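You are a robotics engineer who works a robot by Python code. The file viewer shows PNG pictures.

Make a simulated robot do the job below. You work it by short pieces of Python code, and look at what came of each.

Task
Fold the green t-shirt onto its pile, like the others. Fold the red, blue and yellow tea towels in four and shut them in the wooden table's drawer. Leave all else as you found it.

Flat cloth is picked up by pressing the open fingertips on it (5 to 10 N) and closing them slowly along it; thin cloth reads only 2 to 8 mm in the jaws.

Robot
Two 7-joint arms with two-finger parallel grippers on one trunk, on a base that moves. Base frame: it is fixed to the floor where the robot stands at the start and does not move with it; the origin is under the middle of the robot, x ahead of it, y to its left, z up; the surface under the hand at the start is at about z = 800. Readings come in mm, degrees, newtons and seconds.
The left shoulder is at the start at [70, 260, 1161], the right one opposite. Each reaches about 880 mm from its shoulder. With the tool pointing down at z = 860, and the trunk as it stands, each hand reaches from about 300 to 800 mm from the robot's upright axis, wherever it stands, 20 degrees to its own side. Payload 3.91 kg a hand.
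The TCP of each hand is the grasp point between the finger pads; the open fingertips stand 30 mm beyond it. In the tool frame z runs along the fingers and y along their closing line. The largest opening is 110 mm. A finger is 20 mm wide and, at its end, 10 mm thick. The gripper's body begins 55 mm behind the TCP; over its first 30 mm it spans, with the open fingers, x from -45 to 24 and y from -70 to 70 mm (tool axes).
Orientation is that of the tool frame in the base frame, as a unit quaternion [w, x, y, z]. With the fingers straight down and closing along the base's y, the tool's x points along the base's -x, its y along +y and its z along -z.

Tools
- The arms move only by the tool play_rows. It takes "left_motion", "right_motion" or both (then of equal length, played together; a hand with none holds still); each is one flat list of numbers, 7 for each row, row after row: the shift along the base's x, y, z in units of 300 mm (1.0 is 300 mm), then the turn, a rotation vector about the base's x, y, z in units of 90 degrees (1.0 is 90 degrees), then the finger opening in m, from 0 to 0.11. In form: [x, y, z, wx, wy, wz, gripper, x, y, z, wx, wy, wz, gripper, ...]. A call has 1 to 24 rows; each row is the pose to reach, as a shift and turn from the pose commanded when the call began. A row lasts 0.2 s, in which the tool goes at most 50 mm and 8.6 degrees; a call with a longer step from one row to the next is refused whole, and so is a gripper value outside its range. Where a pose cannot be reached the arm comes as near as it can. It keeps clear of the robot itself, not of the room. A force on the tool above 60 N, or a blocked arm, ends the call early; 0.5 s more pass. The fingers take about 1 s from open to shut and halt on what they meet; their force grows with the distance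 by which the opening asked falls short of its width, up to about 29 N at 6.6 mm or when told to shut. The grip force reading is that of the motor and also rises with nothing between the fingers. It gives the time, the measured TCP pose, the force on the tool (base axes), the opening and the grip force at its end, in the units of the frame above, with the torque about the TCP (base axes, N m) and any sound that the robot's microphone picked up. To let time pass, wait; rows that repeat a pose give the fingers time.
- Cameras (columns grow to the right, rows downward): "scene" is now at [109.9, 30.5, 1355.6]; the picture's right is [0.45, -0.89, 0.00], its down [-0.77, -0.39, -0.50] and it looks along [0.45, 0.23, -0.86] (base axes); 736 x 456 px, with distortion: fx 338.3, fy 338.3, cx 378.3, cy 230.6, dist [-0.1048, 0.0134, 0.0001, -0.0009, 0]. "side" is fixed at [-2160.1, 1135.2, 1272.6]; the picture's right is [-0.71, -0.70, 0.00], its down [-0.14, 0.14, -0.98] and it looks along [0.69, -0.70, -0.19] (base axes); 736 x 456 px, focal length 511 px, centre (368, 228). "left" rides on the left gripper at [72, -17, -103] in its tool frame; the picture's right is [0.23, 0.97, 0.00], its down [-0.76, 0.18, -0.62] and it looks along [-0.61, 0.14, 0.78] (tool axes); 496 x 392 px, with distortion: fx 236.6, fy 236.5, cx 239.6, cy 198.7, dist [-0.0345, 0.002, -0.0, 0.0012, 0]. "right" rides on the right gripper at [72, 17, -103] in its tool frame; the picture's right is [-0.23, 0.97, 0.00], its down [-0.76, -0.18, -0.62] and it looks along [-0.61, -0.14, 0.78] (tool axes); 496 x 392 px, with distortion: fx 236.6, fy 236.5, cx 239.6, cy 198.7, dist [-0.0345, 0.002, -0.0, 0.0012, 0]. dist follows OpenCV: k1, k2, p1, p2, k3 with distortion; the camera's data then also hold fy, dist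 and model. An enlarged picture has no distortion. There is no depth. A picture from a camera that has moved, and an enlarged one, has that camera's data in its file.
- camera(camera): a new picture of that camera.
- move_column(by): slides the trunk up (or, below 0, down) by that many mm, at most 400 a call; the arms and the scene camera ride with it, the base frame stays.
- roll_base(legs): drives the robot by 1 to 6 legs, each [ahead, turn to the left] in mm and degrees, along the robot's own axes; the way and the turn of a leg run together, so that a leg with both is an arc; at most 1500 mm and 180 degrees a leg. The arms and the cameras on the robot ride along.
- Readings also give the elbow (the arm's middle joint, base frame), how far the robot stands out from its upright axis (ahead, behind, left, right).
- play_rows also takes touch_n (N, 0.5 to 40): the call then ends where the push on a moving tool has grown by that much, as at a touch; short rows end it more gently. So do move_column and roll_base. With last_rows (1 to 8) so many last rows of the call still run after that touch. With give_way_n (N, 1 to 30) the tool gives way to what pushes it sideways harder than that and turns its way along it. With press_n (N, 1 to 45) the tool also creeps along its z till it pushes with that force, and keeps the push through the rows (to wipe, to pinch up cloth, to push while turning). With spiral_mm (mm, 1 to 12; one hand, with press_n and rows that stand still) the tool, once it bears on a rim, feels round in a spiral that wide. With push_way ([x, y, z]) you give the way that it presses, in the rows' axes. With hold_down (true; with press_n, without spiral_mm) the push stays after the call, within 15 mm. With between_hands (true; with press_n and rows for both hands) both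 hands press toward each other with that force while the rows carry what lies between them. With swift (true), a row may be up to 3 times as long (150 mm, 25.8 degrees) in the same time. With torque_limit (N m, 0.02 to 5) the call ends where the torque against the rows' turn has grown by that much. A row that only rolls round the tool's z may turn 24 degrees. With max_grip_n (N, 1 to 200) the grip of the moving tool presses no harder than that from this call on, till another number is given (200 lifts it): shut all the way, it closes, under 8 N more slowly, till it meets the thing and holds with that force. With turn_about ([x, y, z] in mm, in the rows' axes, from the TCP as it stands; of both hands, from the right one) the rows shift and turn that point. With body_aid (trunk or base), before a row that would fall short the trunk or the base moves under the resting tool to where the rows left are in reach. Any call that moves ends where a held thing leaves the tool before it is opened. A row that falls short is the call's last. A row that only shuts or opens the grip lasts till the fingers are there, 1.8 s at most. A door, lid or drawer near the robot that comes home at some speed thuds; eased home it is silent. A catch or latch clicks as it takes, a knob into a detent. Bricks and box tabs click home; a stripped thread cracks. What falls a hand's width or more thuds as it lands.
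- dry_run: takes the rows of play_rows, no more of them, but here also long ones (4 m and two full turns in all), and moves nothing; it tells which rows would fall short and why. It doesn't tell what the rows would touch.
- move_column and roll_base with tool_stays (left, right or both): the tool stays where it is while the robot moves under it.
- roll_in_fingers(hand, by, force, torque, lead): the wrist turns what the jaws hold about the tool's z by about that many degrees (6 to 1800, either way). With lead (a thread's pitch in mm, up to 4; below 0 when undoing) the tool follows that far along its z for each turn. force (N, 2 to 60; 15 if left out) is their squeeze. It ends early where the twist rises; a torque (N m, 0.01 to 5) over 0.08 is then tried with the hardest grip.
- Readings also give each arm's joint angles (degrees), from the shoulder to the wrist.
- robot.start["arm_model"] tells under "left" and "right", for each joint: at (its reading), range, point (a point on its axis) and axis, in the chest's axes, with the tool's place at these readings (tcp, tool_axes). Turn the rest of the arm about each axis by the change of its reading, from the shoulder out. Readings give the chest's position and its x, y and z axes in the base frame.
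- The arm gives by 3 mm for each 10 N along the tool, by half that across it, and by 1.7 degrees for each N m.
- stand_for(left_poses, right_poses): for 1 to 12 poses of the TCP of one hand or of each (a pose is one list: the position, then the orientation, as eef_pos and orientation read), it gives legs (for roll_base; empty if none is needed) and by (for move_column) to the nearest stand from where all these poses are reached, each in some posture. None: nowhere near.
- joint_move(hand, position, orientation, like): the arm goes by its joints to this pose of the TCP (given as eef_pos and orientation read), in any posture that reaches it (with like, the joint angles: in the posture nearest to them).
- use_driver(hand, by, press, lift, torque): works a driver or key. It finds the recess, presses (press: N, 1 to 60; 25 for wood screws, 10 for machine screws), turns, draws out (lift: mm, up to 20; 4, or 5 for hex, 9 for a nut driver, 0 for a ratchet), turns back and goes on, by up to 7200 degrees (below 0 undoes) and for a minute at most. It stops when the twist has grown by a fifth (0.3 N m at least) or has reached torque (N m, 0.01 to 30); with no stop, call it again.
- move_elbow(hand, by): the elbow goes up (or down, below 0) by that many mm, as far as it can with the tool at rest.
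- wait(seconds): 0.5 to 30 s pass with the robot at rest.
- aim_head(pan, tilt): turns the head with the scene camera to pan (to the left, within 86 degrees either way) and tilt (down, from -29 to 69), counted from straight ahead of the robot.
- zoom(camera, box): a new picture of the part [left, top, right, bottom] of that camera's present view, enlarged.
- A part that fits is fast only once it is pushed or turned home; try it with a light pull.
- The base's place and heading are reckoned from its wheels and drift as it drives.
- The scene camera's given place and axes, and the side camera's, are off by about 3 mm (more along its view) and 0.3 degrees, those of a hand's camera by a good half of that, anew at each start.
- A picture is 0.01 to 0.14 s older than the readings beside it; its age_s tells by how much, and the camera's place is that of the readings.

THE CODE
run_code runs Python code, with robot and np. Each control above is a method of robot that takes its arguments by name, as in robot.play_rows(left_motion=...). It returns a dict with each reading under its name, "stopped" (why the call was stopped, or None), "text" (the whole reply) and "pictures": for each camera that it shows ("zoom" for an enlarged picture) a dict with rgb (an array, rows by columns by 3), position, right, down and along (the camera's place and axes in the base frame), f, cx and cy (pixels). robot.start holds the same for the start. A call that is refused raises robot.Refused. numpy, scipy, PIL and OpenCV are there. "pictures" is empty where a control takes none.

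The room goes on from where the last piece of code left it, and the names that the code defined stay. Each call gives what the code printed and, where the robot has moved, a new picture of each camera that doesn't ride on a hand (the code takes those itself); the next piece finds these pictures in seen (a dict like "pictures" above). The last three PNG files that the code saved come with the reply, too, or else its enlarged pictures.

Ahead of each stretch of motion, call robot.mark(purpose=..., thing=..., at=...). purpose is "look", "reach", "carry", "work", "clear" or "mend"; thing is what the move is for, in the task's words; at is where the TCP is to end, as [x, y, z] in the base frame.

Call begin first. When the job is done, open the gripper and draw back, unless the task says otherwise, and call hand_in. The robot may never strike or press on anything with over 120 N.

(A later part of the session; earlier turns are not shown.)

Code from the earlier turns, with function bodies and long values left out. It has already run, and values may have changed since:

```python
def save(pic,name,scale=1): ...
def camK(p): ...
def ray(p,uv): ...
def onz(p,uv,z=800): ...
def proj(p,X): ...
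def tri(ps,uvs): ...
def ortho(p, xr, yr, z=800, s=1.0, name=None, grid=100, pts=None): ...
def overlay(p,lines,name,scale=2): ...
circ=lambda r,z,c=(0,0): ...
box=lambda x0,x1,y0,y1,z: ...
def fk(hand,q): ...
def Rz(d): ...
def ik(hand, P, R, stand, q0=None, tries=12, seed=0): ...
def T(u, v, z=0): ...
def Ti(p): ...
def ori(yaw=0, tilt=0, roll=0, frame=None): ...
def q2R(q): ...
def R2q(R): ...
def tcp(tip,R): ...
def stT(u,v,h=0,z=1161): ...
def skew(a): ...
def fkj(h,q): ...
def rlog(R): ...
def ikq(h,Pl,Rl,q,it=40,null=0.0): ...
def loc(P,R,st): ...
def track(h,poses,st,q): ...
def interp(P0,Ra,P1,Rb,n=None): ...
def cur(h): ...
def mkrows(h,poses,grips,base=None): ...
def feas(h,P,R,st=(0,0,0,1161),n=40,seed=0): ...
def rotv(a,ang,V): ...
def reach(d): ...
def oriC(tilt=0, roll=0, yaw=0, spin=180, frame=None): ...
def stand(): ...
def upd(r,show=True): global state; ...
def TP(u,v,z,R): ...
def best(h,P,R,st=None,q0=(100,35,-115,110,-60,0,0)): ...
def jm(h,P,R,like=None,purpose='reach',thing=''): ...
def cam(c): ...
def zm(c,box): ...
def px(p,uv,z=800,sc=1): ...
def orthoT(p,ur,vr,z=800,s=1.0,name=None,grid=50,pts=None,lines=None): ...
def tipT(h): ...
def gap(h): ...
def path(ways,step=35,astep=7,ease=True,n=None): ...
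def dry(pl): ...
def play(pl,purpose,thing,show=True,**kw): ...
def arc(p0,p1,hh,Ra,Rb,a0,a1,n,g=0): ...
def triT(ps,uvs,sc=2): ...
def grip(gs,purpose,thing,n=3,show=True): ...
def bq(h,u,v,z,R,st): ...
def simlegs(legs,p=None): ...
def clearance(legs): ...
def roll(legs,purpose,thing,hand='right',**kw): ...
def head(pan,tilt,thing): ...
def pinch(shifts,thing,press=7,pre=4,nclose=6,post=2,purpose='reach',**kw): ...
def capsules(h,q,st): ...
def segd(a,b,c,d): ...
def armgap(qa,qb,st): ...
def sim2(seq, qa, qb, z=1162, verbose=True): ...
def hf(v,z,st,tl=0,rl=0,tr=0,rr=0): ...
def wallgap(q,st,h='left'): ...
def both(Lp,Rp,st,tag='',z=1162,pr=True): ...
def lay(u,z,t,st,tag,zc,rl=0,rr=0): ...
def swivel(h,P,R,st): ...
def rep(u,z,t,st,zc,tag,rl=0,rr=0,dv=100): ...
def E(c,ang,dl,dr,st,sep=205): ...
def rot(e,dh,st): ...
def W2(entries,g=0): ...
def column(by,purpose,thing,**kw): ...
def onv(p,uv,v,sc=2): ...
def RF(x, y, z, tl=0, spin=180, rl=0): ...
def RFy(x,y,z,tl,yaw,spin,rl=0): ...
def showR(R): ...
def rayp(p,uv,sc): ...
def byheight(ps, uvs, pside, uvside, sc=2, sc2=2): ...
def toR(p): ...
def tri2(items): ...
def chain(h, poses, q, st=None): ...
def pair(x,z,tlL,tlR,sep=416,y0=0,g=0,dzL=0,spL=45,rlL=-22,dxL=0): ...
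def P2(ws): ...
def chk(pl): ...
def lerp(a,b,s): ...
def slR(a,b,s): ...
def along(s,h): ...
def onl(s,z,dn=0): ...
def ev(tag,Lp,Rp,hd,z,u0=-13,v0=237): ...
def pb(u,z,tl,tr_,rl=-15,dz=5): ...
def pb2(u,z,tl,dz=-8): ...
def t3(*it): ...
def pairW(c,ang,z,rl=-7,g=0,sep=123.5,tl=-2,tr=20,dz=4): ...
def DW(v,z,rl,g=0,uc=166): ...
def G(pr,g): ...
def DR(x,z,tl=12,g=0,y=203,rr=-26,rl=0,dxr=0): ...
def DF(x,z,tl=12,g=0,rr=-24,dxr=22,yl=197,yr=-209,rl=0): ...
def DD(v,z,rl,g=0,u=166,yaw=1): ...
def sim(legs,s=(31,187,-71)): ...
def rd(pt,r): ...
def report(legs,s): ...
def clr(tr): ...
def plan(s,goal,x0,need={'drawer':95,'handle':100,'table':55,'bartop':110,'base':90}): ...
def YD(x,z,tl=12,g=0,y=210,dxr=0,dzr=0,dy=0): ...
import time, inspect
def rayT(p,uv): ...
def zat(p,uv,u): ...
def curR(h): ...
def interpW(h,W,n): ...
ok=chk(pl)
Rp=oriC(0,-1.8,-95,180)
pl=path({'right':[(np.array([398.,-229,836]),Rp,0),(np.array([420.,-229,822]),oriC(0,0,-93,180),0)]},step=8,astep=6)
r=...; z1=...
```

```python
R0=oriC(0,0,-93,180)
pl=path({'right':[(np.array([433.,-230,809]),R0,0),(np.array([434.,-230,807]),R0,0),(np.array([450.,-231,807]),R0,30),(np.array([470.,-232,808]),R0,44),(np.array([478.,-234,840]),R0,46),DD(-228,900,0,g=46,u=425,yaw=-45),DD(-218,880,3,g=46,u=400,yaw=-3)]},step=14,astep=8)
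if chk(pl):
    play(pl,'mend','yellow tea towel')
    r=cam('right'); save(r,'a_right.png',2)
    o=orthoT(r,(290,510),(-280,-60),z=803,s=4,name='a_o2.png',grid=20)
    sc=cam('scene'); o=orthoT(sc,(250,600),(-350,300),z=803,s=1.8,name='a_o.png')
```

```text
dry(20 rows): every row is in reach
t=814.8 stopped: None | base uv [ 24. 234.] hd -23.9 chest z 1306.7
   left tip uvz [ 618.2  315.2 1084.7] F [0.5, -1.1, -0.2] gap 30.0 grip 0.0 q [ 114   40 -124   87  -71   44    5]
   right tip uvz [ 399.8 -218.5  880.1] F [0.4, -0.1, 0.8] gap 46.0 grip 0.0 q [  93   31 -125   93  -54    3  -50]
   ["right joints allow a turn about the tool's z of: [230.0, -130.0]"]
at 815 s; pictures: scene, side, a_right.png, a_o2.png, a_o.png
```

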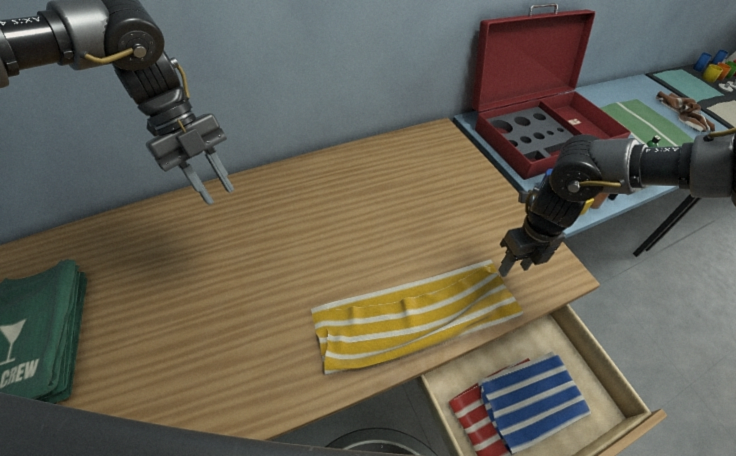

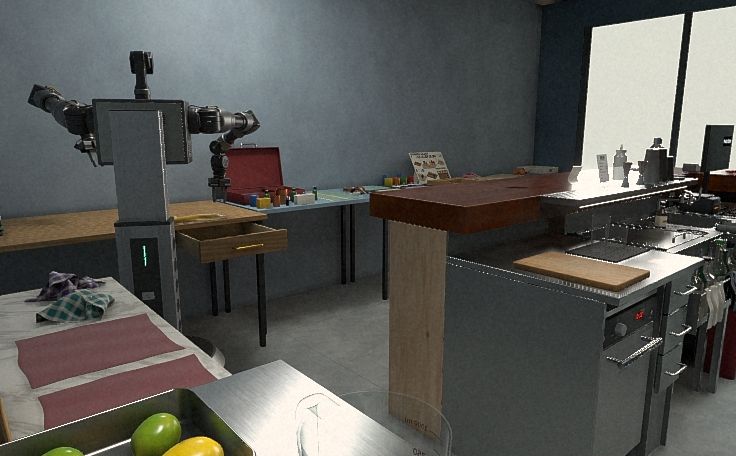

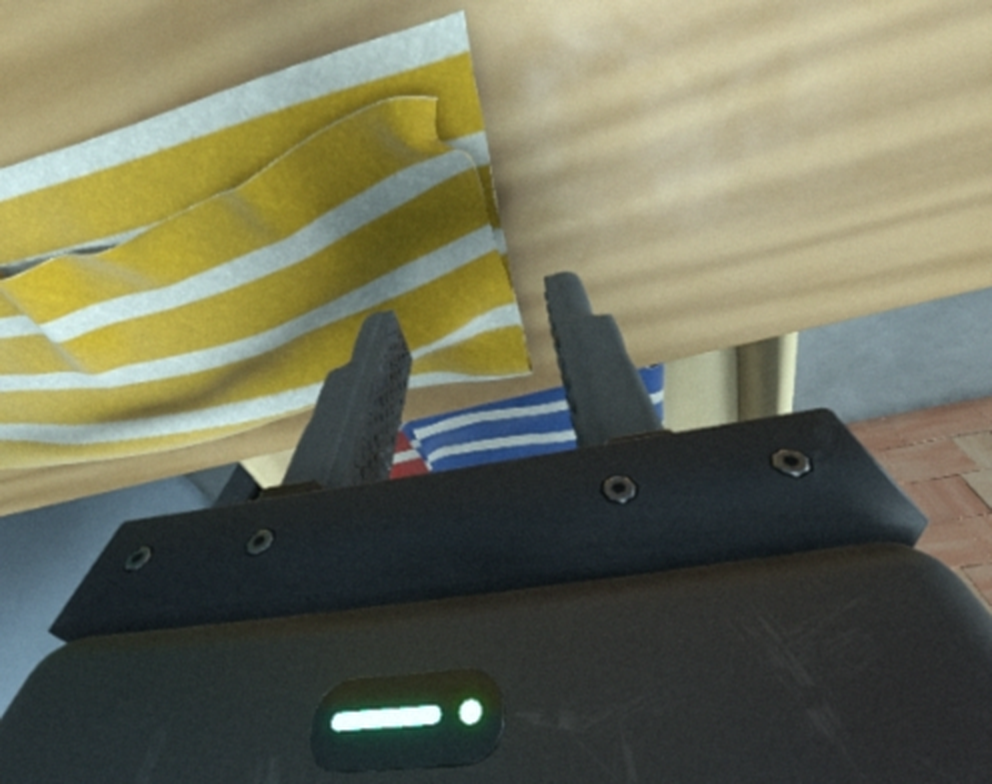

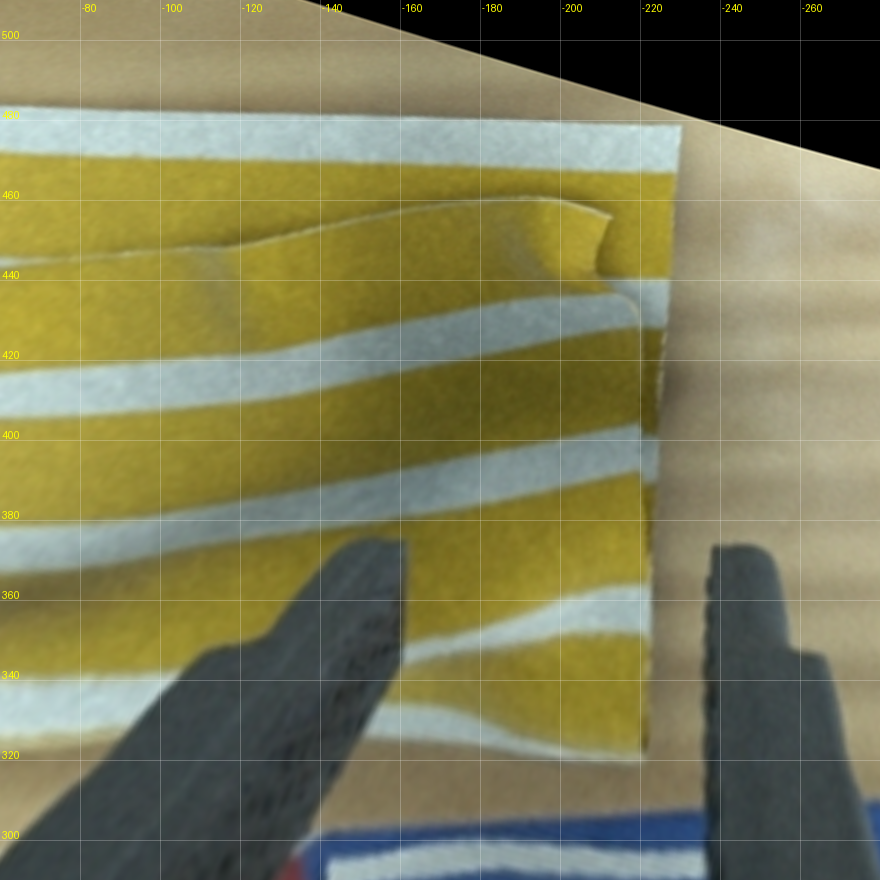

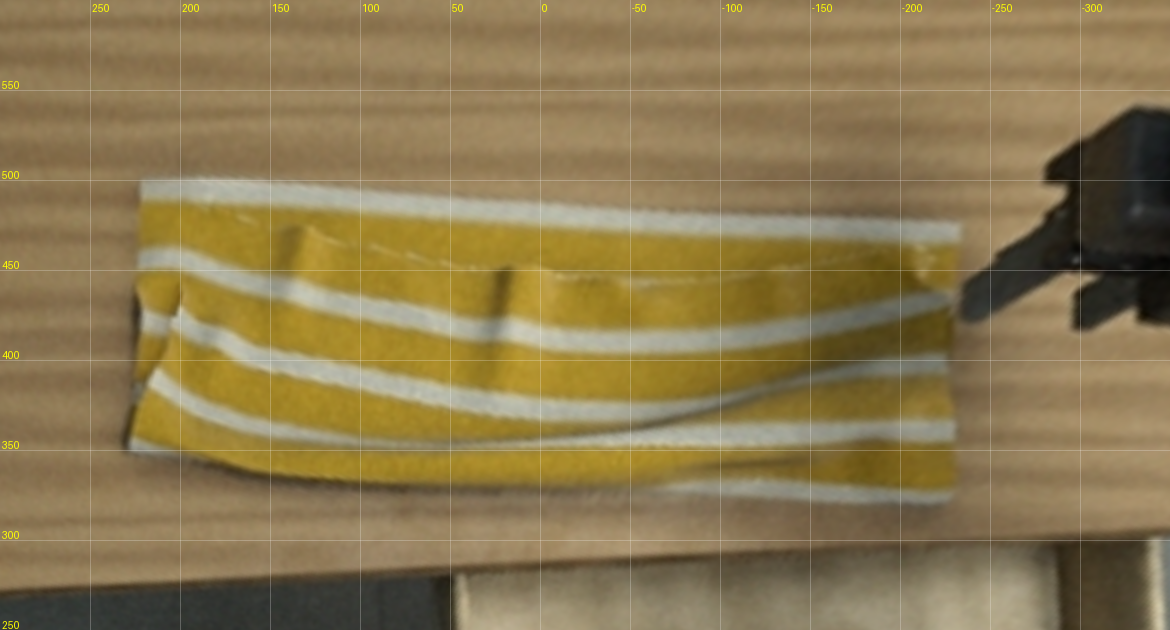

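```python
Rv=oriC(2,3,-3,180)
pl=path({'right':[(np.array([397.,-206.5,809]),Rv,48)]},step=22,astep=6)
if chk(pl):
    play(pl,'reach','yellow tea towel',show=False)
    pinch({'right':(1.0,22)},'yellow tea towel',press=8,nclose=7)
    p=tipT('right'); print(p)
    pl=path({'right':[(np.array([p[0],p[1]+3,830]),Rv,0),(np.array([p[0],p[1]+22,885]),oriC(0,0,-2,180),0)]},step=16,astep=6)
    play(pl,'carry','yellow tea towel')
    r=cam('right'); save(r,'a_right.png',2)
    z1=zm('scene',[400,200,600,360]); save(z1,'a_z1.png',1)
```

```text
dry(6 rows): every row is in reach
t=819.2 stopped: None | base uv [ 24. 234.] hd -23.9 chest z 1304.8
   left tip uvz [ 617.7  315.4 1085. ] F [0.6, -0.9, -0.3] gap 30.0 grip 0.0 q [ 114   40 -124   87  -71   44    5]
   right tip uvz [ 398.3 -185.1  802.3] F [0.0, -2.0, 8.2] gap 9.6 grip 28.3 q [  82   27 -123   89  -50   -6  -50]
   ["right joints allow a turn about the tool's z of: [240.0, -130.0]"]
[ 398.3338748  -185.14180354  802.25290059]
t=821.2 stopped: None | base uv [ 24. 234.] hd -23.9 chest z 1304.8
   left tip uvz [ 618.1  315.2 1084.8] F [0.6, -0.6, 0.0] gap 30.0 grip 0.0 q [ 114   40 -124   87  -71   44    5]
   right tip uvz [ 397.6 -162.1  882.2] F [-0.1, 0.2, 0.4] gap 4.8 grip 29.3 q [  91   26 -119   99  -61   -3  -40]
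   ["right joints allow a turn about the tool's z of: [220.0, -140.0]"]
at 821 s; pictures: scene, side, a_right.png, a_z1.png
```

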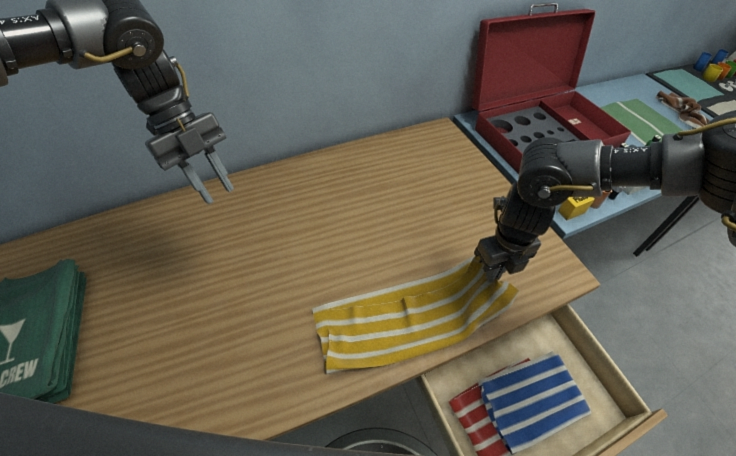

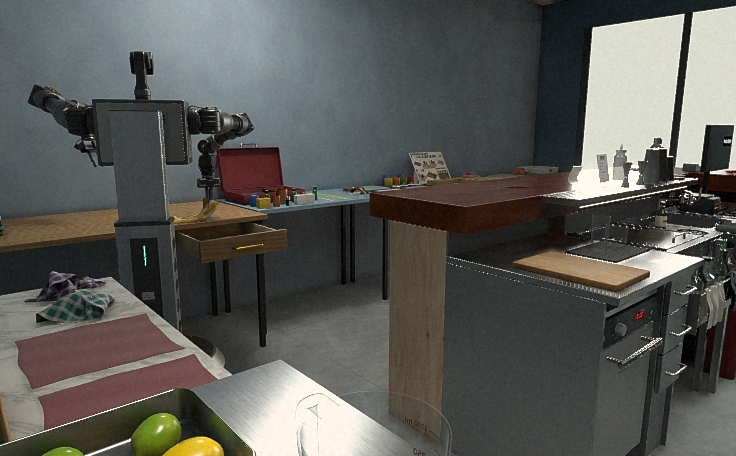

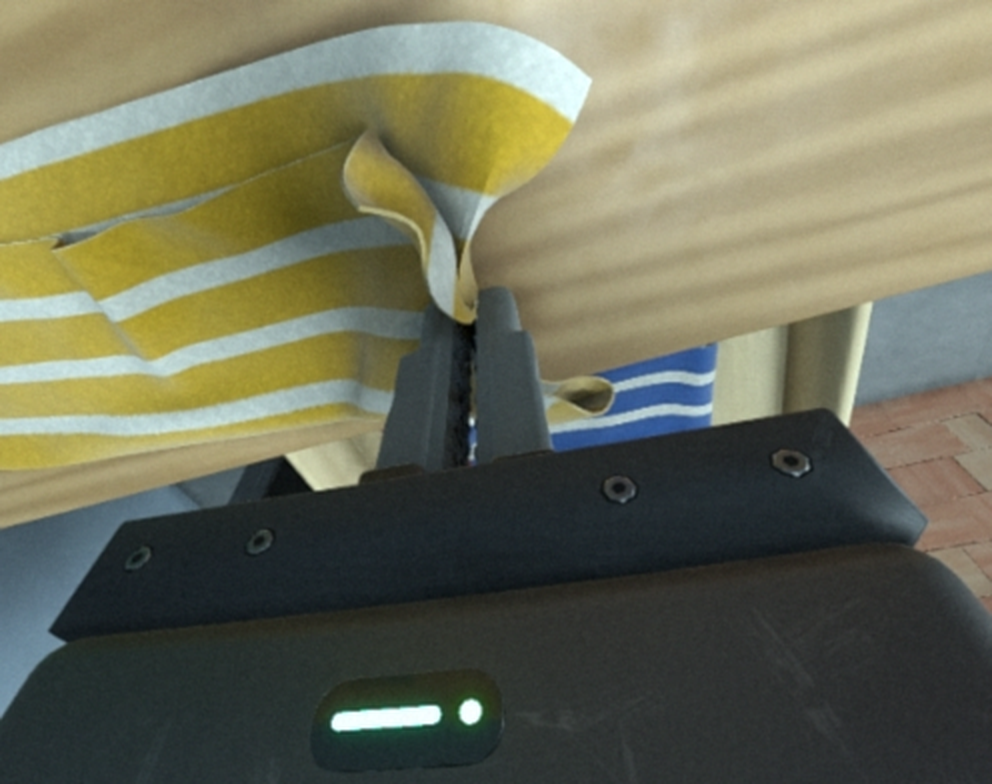

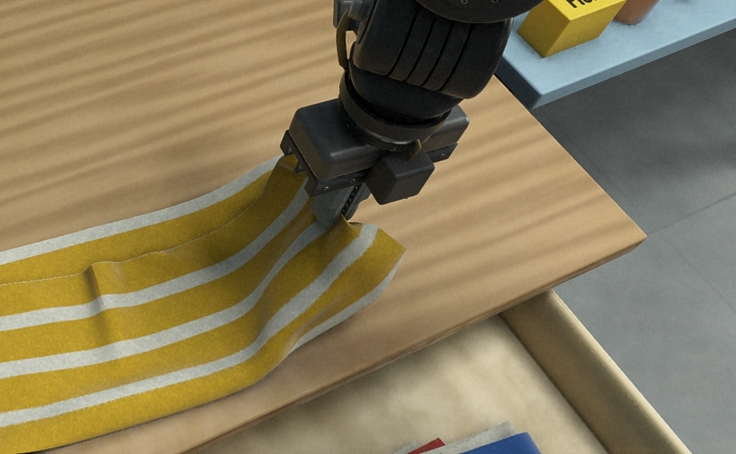

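```python
z3=zm('right',[160,50,320,215]); save(z3,'a_z3.png',2)
z1=zm('scene',[460,240,540,320]); save(z1,'a_z1.png',1)
z2=zm('side',[160,160,260,240]); save(z2,'a_z2.png',1)
```

```text
at 821 s; pictures: a_z3.png, a_z1.png, a_z2.png
```

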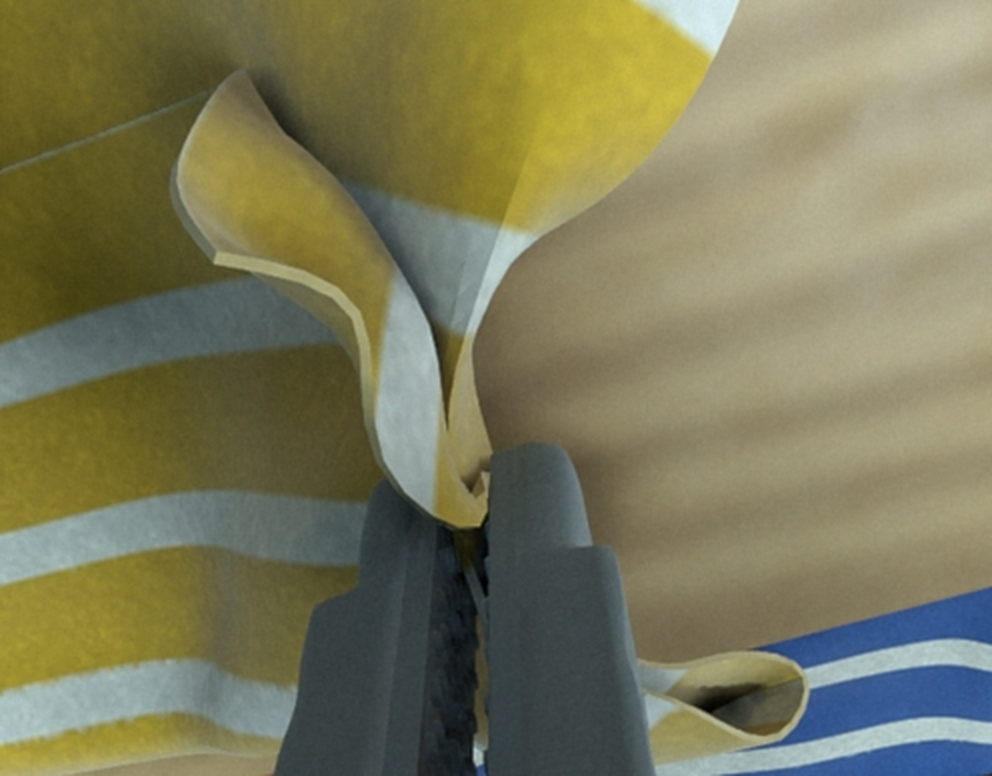

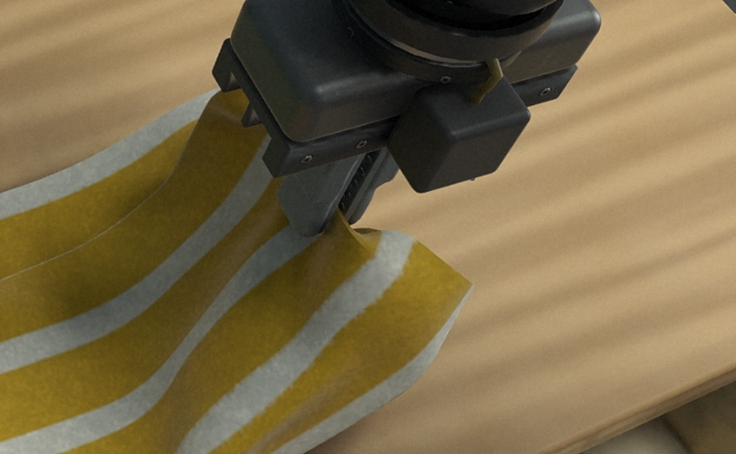

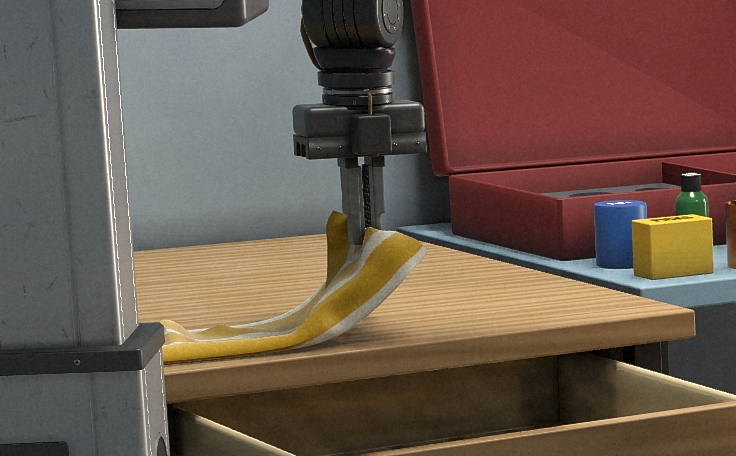

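```python
pl=path({'right':[DD(-85,1000,0,u=398,yaw=-1),DD(0,1130,0,u=396,yaw=0),DD(40,1215,0,u=392,yaw=3),DD(45,1262,0,u=388,yaw=8)]},step=22,astep=6)
if chk(pl):
    play(pl,'carry','yellow tea towel')
    time.sleep(2)
    r=cam('right'); save(r,'a_right.png',2)
    sc=cam('scene'); save(sc,'a_scene.png',2)
    l=cam('left'); save(l,'a_left.png',2)
```

```text
dry(22 rows): every row is in reach
t=826.3 stopped: None | base uv [ 24. 234.] hd -23.9 chest z 1304.1
   left tip uvz [ 618.5  314.9 1084.6] F [0.5, -1.1, 0.1] gap 30.0 grip 0.0 q [ 114   40 -124   87  -71   44    5]
   right tip uvz [ 389.    44.5 1262.2] F [-0.1, -0.3, 0.1] gap 4.8 grip 29.1 q [ 138    6 -103  106  -67   44  -18]
   ["right joints allow a turn about the tool's z of: [190.0, -160.0]"]
at 829 s; pictures: scene, side, a_right.png, a_scene.png, a_left.png
```

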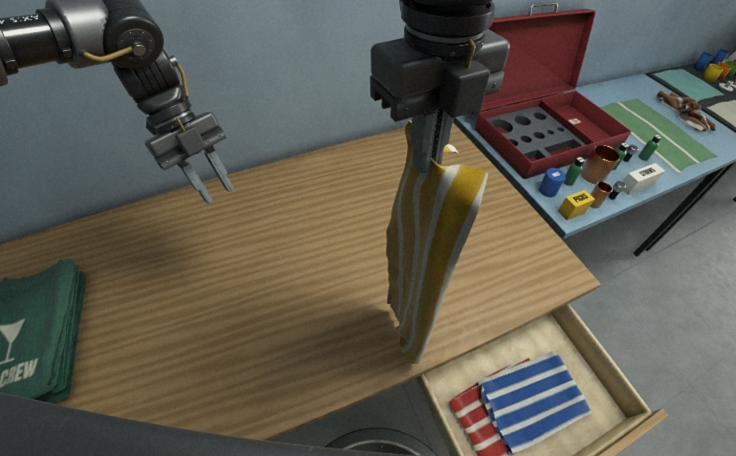

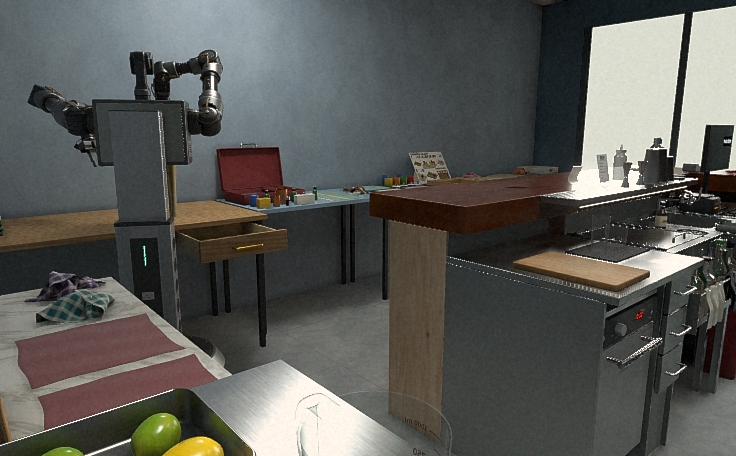

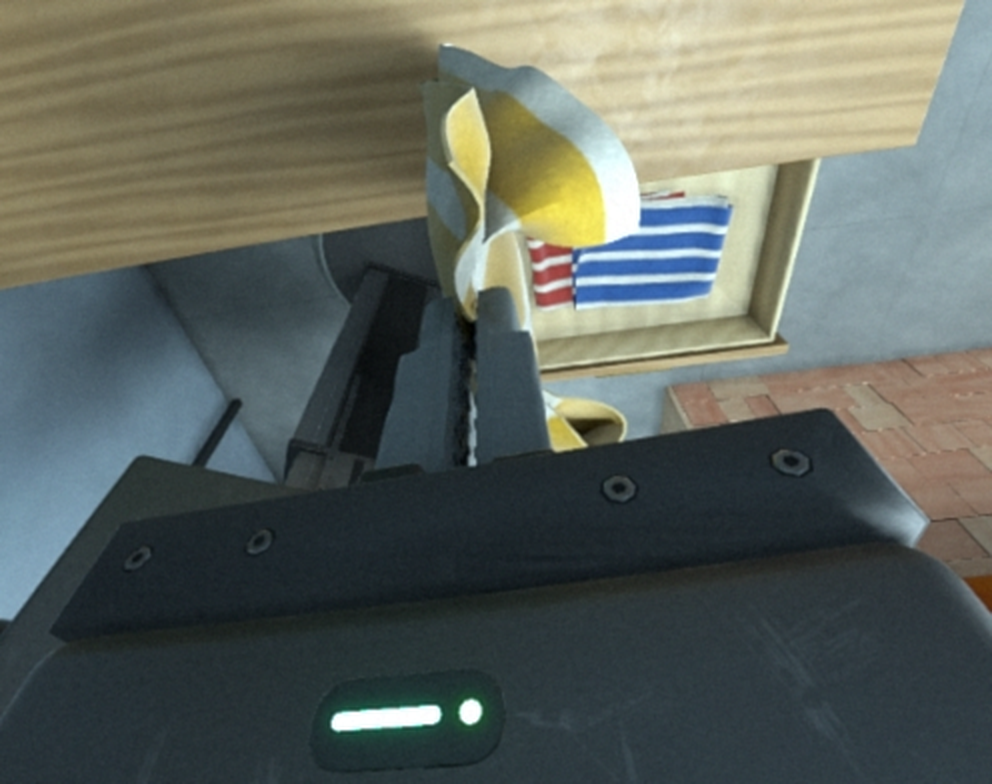

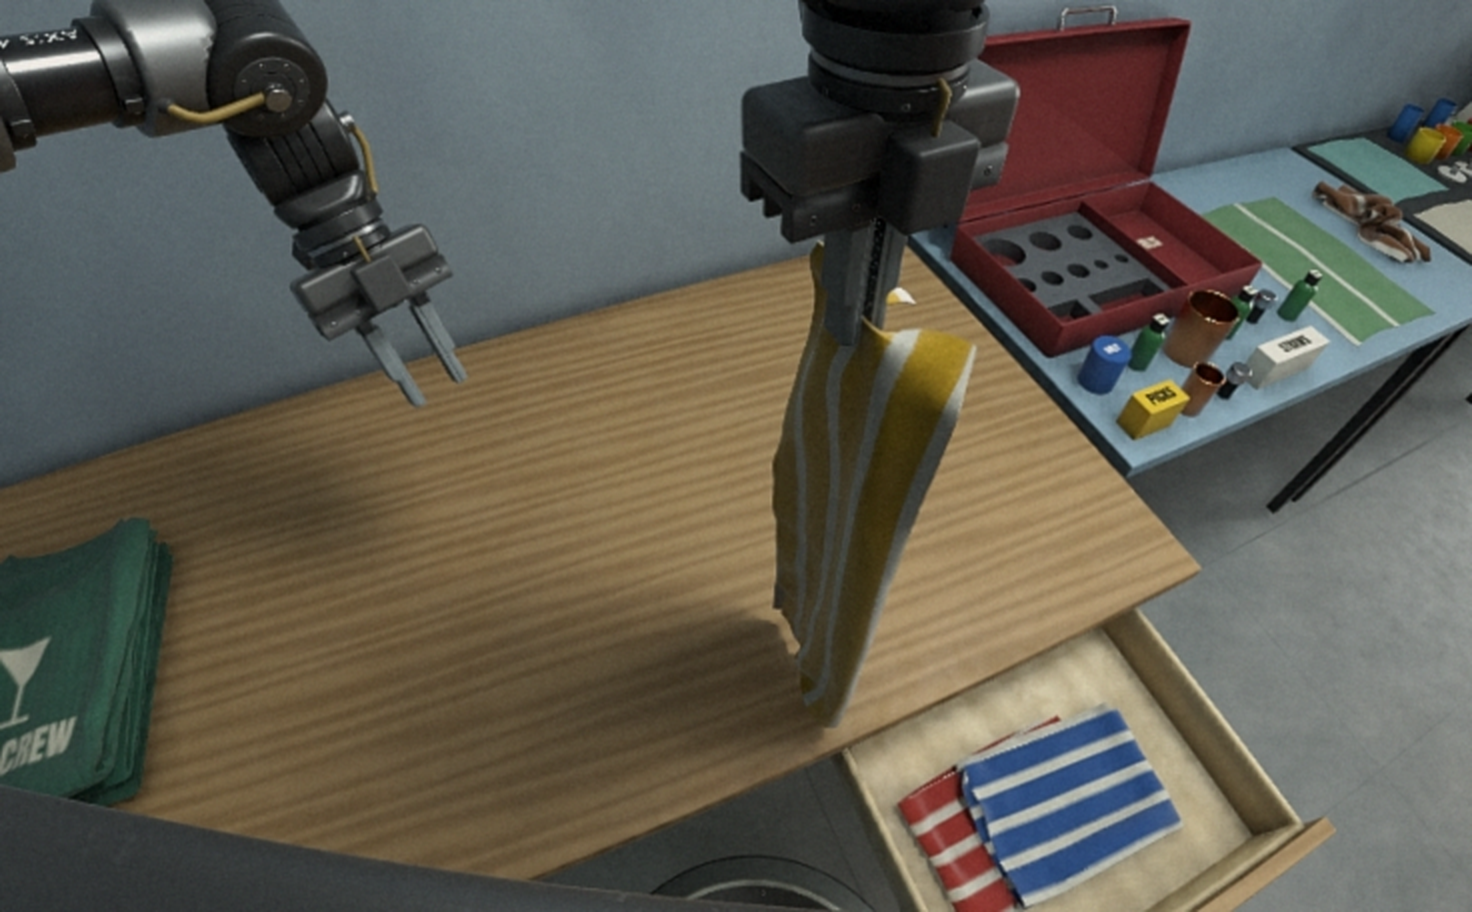

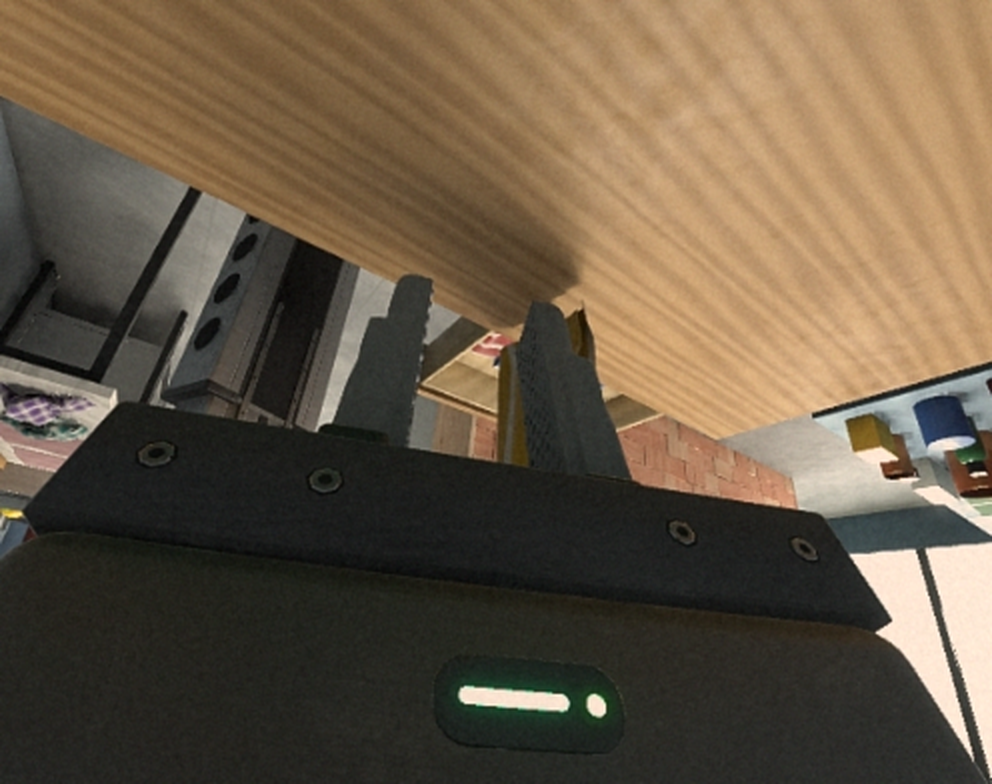

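```python
print(px(sc,[(775,608),(800,660),(812,705),(832,728)],835,2).round(0))
print(tri2([(sc,(775,608),2),(r,(422,84),2)]), tri2([(l,(583,302),2),(r,(440,44),2)]))
for hd,cz in ((-47,1304),(-52,1304),(-47,1240)):
    s=stT(24,234,hd,cz)
    print('hd',hd,cz)
    for nm,W in [('d0',DD(-90,1165,0,u=170,yaw=8)),('d1',DD(-230,1025,0,u=170)),('d2',DD(-370,870,0,u=170)),('d3',DD(-132,722,-10,u=170)),('d4',DD(-74,718,0,u=170)),
                 ('h0',(np.array([-25,-180,718]),oriC(50,0,2,90))),('h1',(np.array([296,-172,718]),oriC(50,0,2,90)))]:
        e,q=bq('right',*W[0],W[1],s); print('  ',nm,round(float(e),1),q)
o=orthoT(sc,(-80,330),(-420,60),z=703,s=2.0,name='a_o.png')
```

```text
[[437.  61. 835.]
 [373.  57. 835.]
 [325.  64. 835.]
 [297.  54. 835.]]
(array([420.4,  81.9, 888.7]), [13.0, 13.0]) (array([453.5,  76.4, 848.1]), [1.1, 1.1])
hd -47 1304
   d0 0.0 [130, 18, -100, 138, -63, 27, -22]
   d1 0.0 [109, 30, -115, 124, -68, 6, -47]
   d2 0.0 [85, 35, -112, 87, -65, -2, -86]
   d3 0.0 [62, 13, -116, 99, -69, -40, -49]
   d4 0.0 [59, 13, -113, 100, -65, -35, -53]
   h0 0.0 [13, 65, -99, 100, 29, 4, -52]
   h1 0.0 [37, 33, -95, 88, 6, -20, -37]
hd -52 1304
   d0 0.0 [129, 13, -100, 133, -63, 27, -27]
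   d1 0.0 [109, 24, -115, 118, -67, 7, -51]
   d2 0.0 [86, 27, -113, 81, -65, 0, -89]
   d3 0.0 [62, 8, -116, 95, -69, -38, -54]
   d4 0.0 [59, 9, -113, 96, -65, -33, -56]
   h0 0.0 [18, 63, -98, 99, 21, 4, -52]
   h1 0.0 [39, 28, -95, 84, 2, -18, -38]
hd -47 1240
   d0 0.0 [137, 20, -96, 133, -65, 38, -26]
   d1 0.0 [119, 31, -114, 125, -69, 15, -46]
   d2 0.0 [95, 37, -115, 93, -68, 3, -82]
   d3 0.1 [74, 10, -122, 111, -71, -33, -34]
   d4 0.0 [70, 11, -118, 112, -68, -30, -38]
   h0 0.0 [16, 73, -100, 113, 27, -1, -54]
   h1 0.0 [41, 38, -94, 101, 2, -28, -34]
at 829 s; pictures: a_o.png
```

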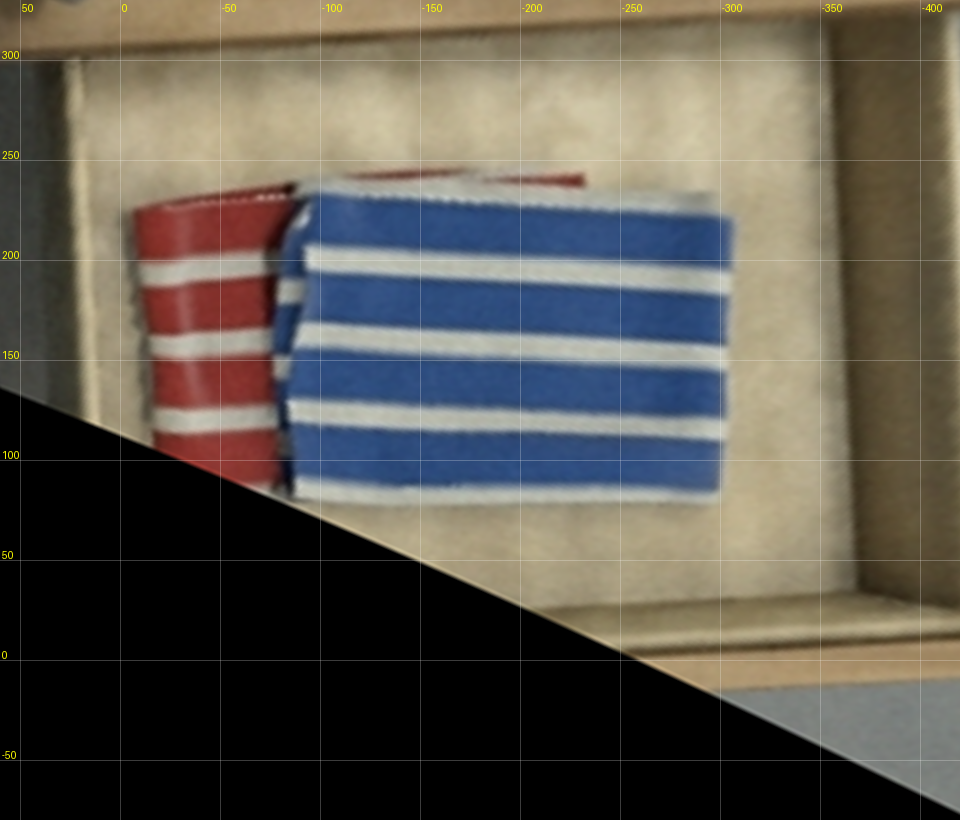

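```python
clearance([[0,-27]])
roll([[0,-27]],'carry','yellow tea towel')
pl=path({'right':[DD(-98,1245,0,u=205,yaw=-4),DD(-100,1160,0,u=178,yaw=3)]},step=18,astep=5)
if chk(pl):
    play(pl,'carry','yellow tea towel')
    time.sleep(2)
    sc=cam('scene'); save(sc,'a_scene.png',2)
    r=cam('right'); save(r,'a_right.png',2)
    z2=zm('side',[150,130,310,250]); save(z2,'a_z2.png',1)
```

```text
end [ 24.  233.7 -50.8] column (array([-177.,  155.]), array([ 76., 434.])) arms (array([  24., -188.]), array([636., 535.]))
t=831.2 stopped: None | base uv [ 27. 235.] hd -51.2 chest z 1304.2
   left tip uvz [ 588.6   33.4 1084.8] F [0.0, -1.2, 0.3] gap 30.0 grip 0.1 q [ 114   40 -124   87  -71   44    5]
   right tip uvz [ 260.6 -101.5 1261.4] F [0.0, -0.1, 0.1] gap 4.8 grip 29.2 q [ 138    6 -103  106  -67   44  -18]
dry(11 rows): every row is in reach
t=833.8 stopped: None | base uv [ 27. 235.] hd -51.2 chest z 1304.4
   left tip uvz [ 589.1   33.8 1084.5] F [-0.2, -1.3, 0.3] gap 30.0 grip 0.0 q [ 114   40 -124   87  -71   44    5]
   right tip uvz [ 178.5  -99.7 1160.1] F [0.4, 0.0, 0.2] gap 4.8 grip 29.3 q [ 130   14 -103  132  -61   26  -24]
   ["right joints allow a turn about the tool's z of: [190.0, -140.0]"]
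at 836 s; pictures: scene, side, a_scene.png, a_right.png, a_z2.png
```

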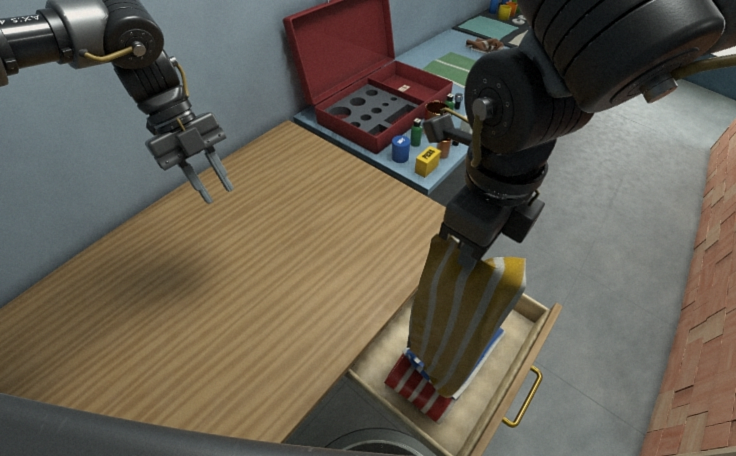

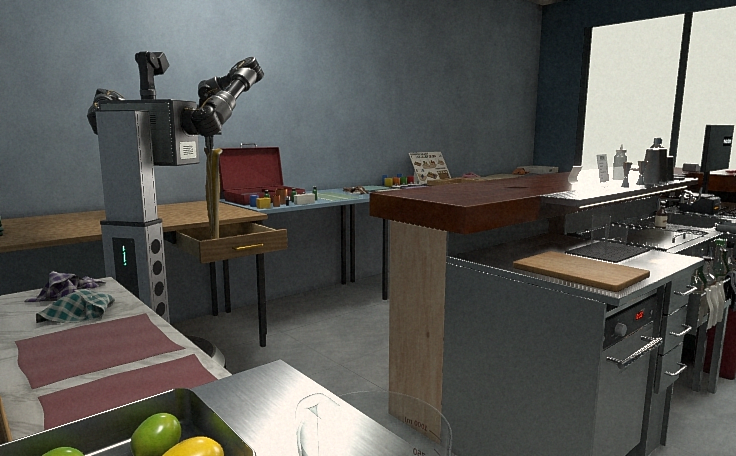

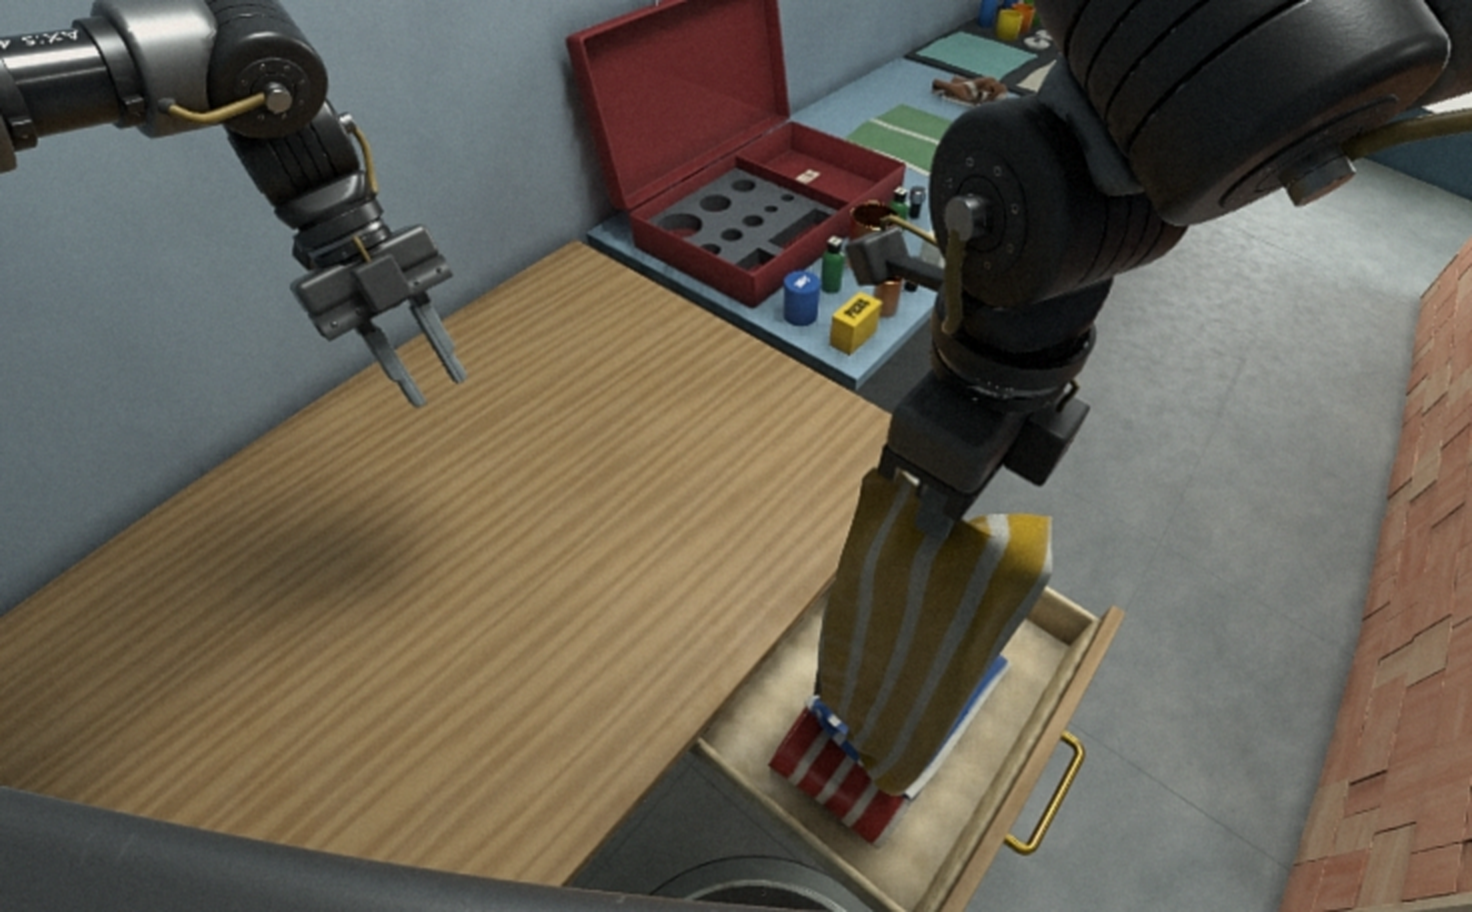

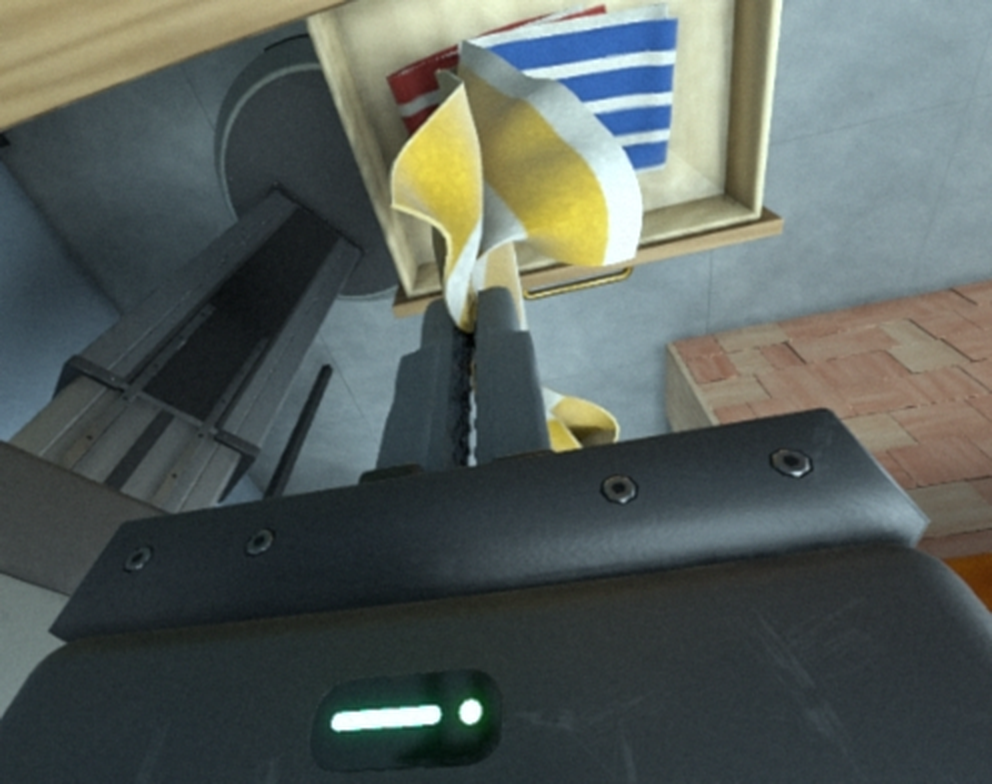

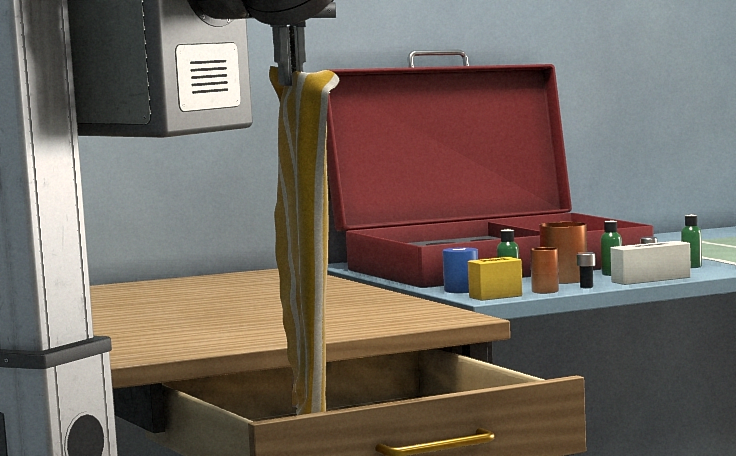

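```python
z1=zm('scene',[375,320,515,425]); save(z1,'a_z1.png',1)
print('edge',px(sc,[(818,695),(850,738),(872,778),(895,795),(908,790)],742,2).round(0))
print('blue',px(sc,[(808,705),(908,797),(1006,660)],705,2).round(0))
print('R edge', px(r,[(463,40),(440,72)],742,2).round(0), 'blue', px(r,[(460,45),(675,20),(665,165)],703,2).round(0))
```

```text
edge [[231. -96. 742.]
 [173. -82. 742.]
 [129. -65. 742.]
 [100. -67. 742.]
 [ 92. -81. 742.]]
blue [[ 238.  -90.  705.]
 [  87.  -85.  705.]
 [  89. -299.  705.]]
R edge [[246. -96. 742.]
 [225. -69. 742.]] blue [[ 242.  -91.  703.]
 [ 226. -305.  703.]
 [  90. -302.  703.]]
at 836 s; pictures: a_z1.png
```

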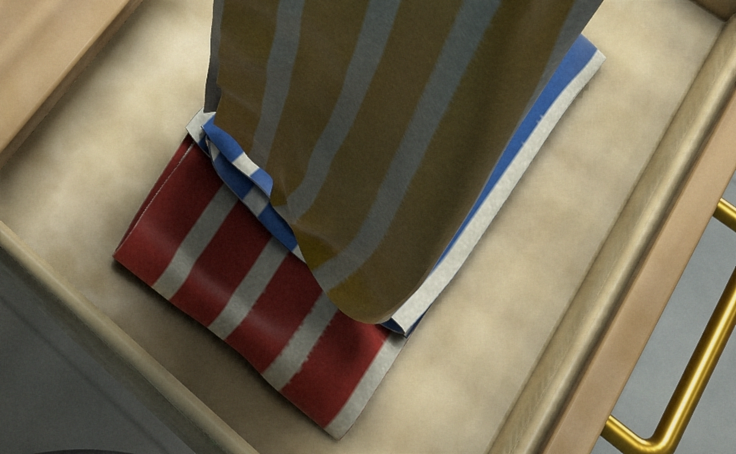

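```python
pl=path({'right':[DD(-111,1134,0,u=178,yaw=9),DD(-135,1109,0,u=176,yaw=9),DD(-180,1062,0,u=173,yaw=6),DD(-242,998,0,u=170,yaw=2)]},step=14,astep=4)
if chk(pl):
    play(pl,'work','yellow tea towel')
    z1=zm('scene',[375,280,555,425]); save(z1,'a_z1.png',1)
    o=orthoT(z1,(-20,320),(-400,40),z=712,s=2.0,name='a_o.png')
    r=cam('right'); save(r,'a_right.png',2)
```

```text
dry(18 rows): every row is in reach
t=839.8 stopped: None | base uv [ 27. 235.] hd -51.2 chest z 1304.7
   left tip uvz [ 589.    34.  1084.6] F [0.0, -1.4, 0.2] gap 30.0 grip 0.2 q [ 114   40 -124   87  -71   44    5]
   right tip uvz [ 169.9 -242.2  998. ] F [0.0, 0.0, 0.5] gap 4.8 grip 29.5 q [ 109   24 -122  117  -62    5  -54]
   ["right joints allow a turn about the tool's z of: [220.0, -120.0]"]
at 840 s; pictures: scene, side, a_z1.png, a_o.png, a_right.png
```

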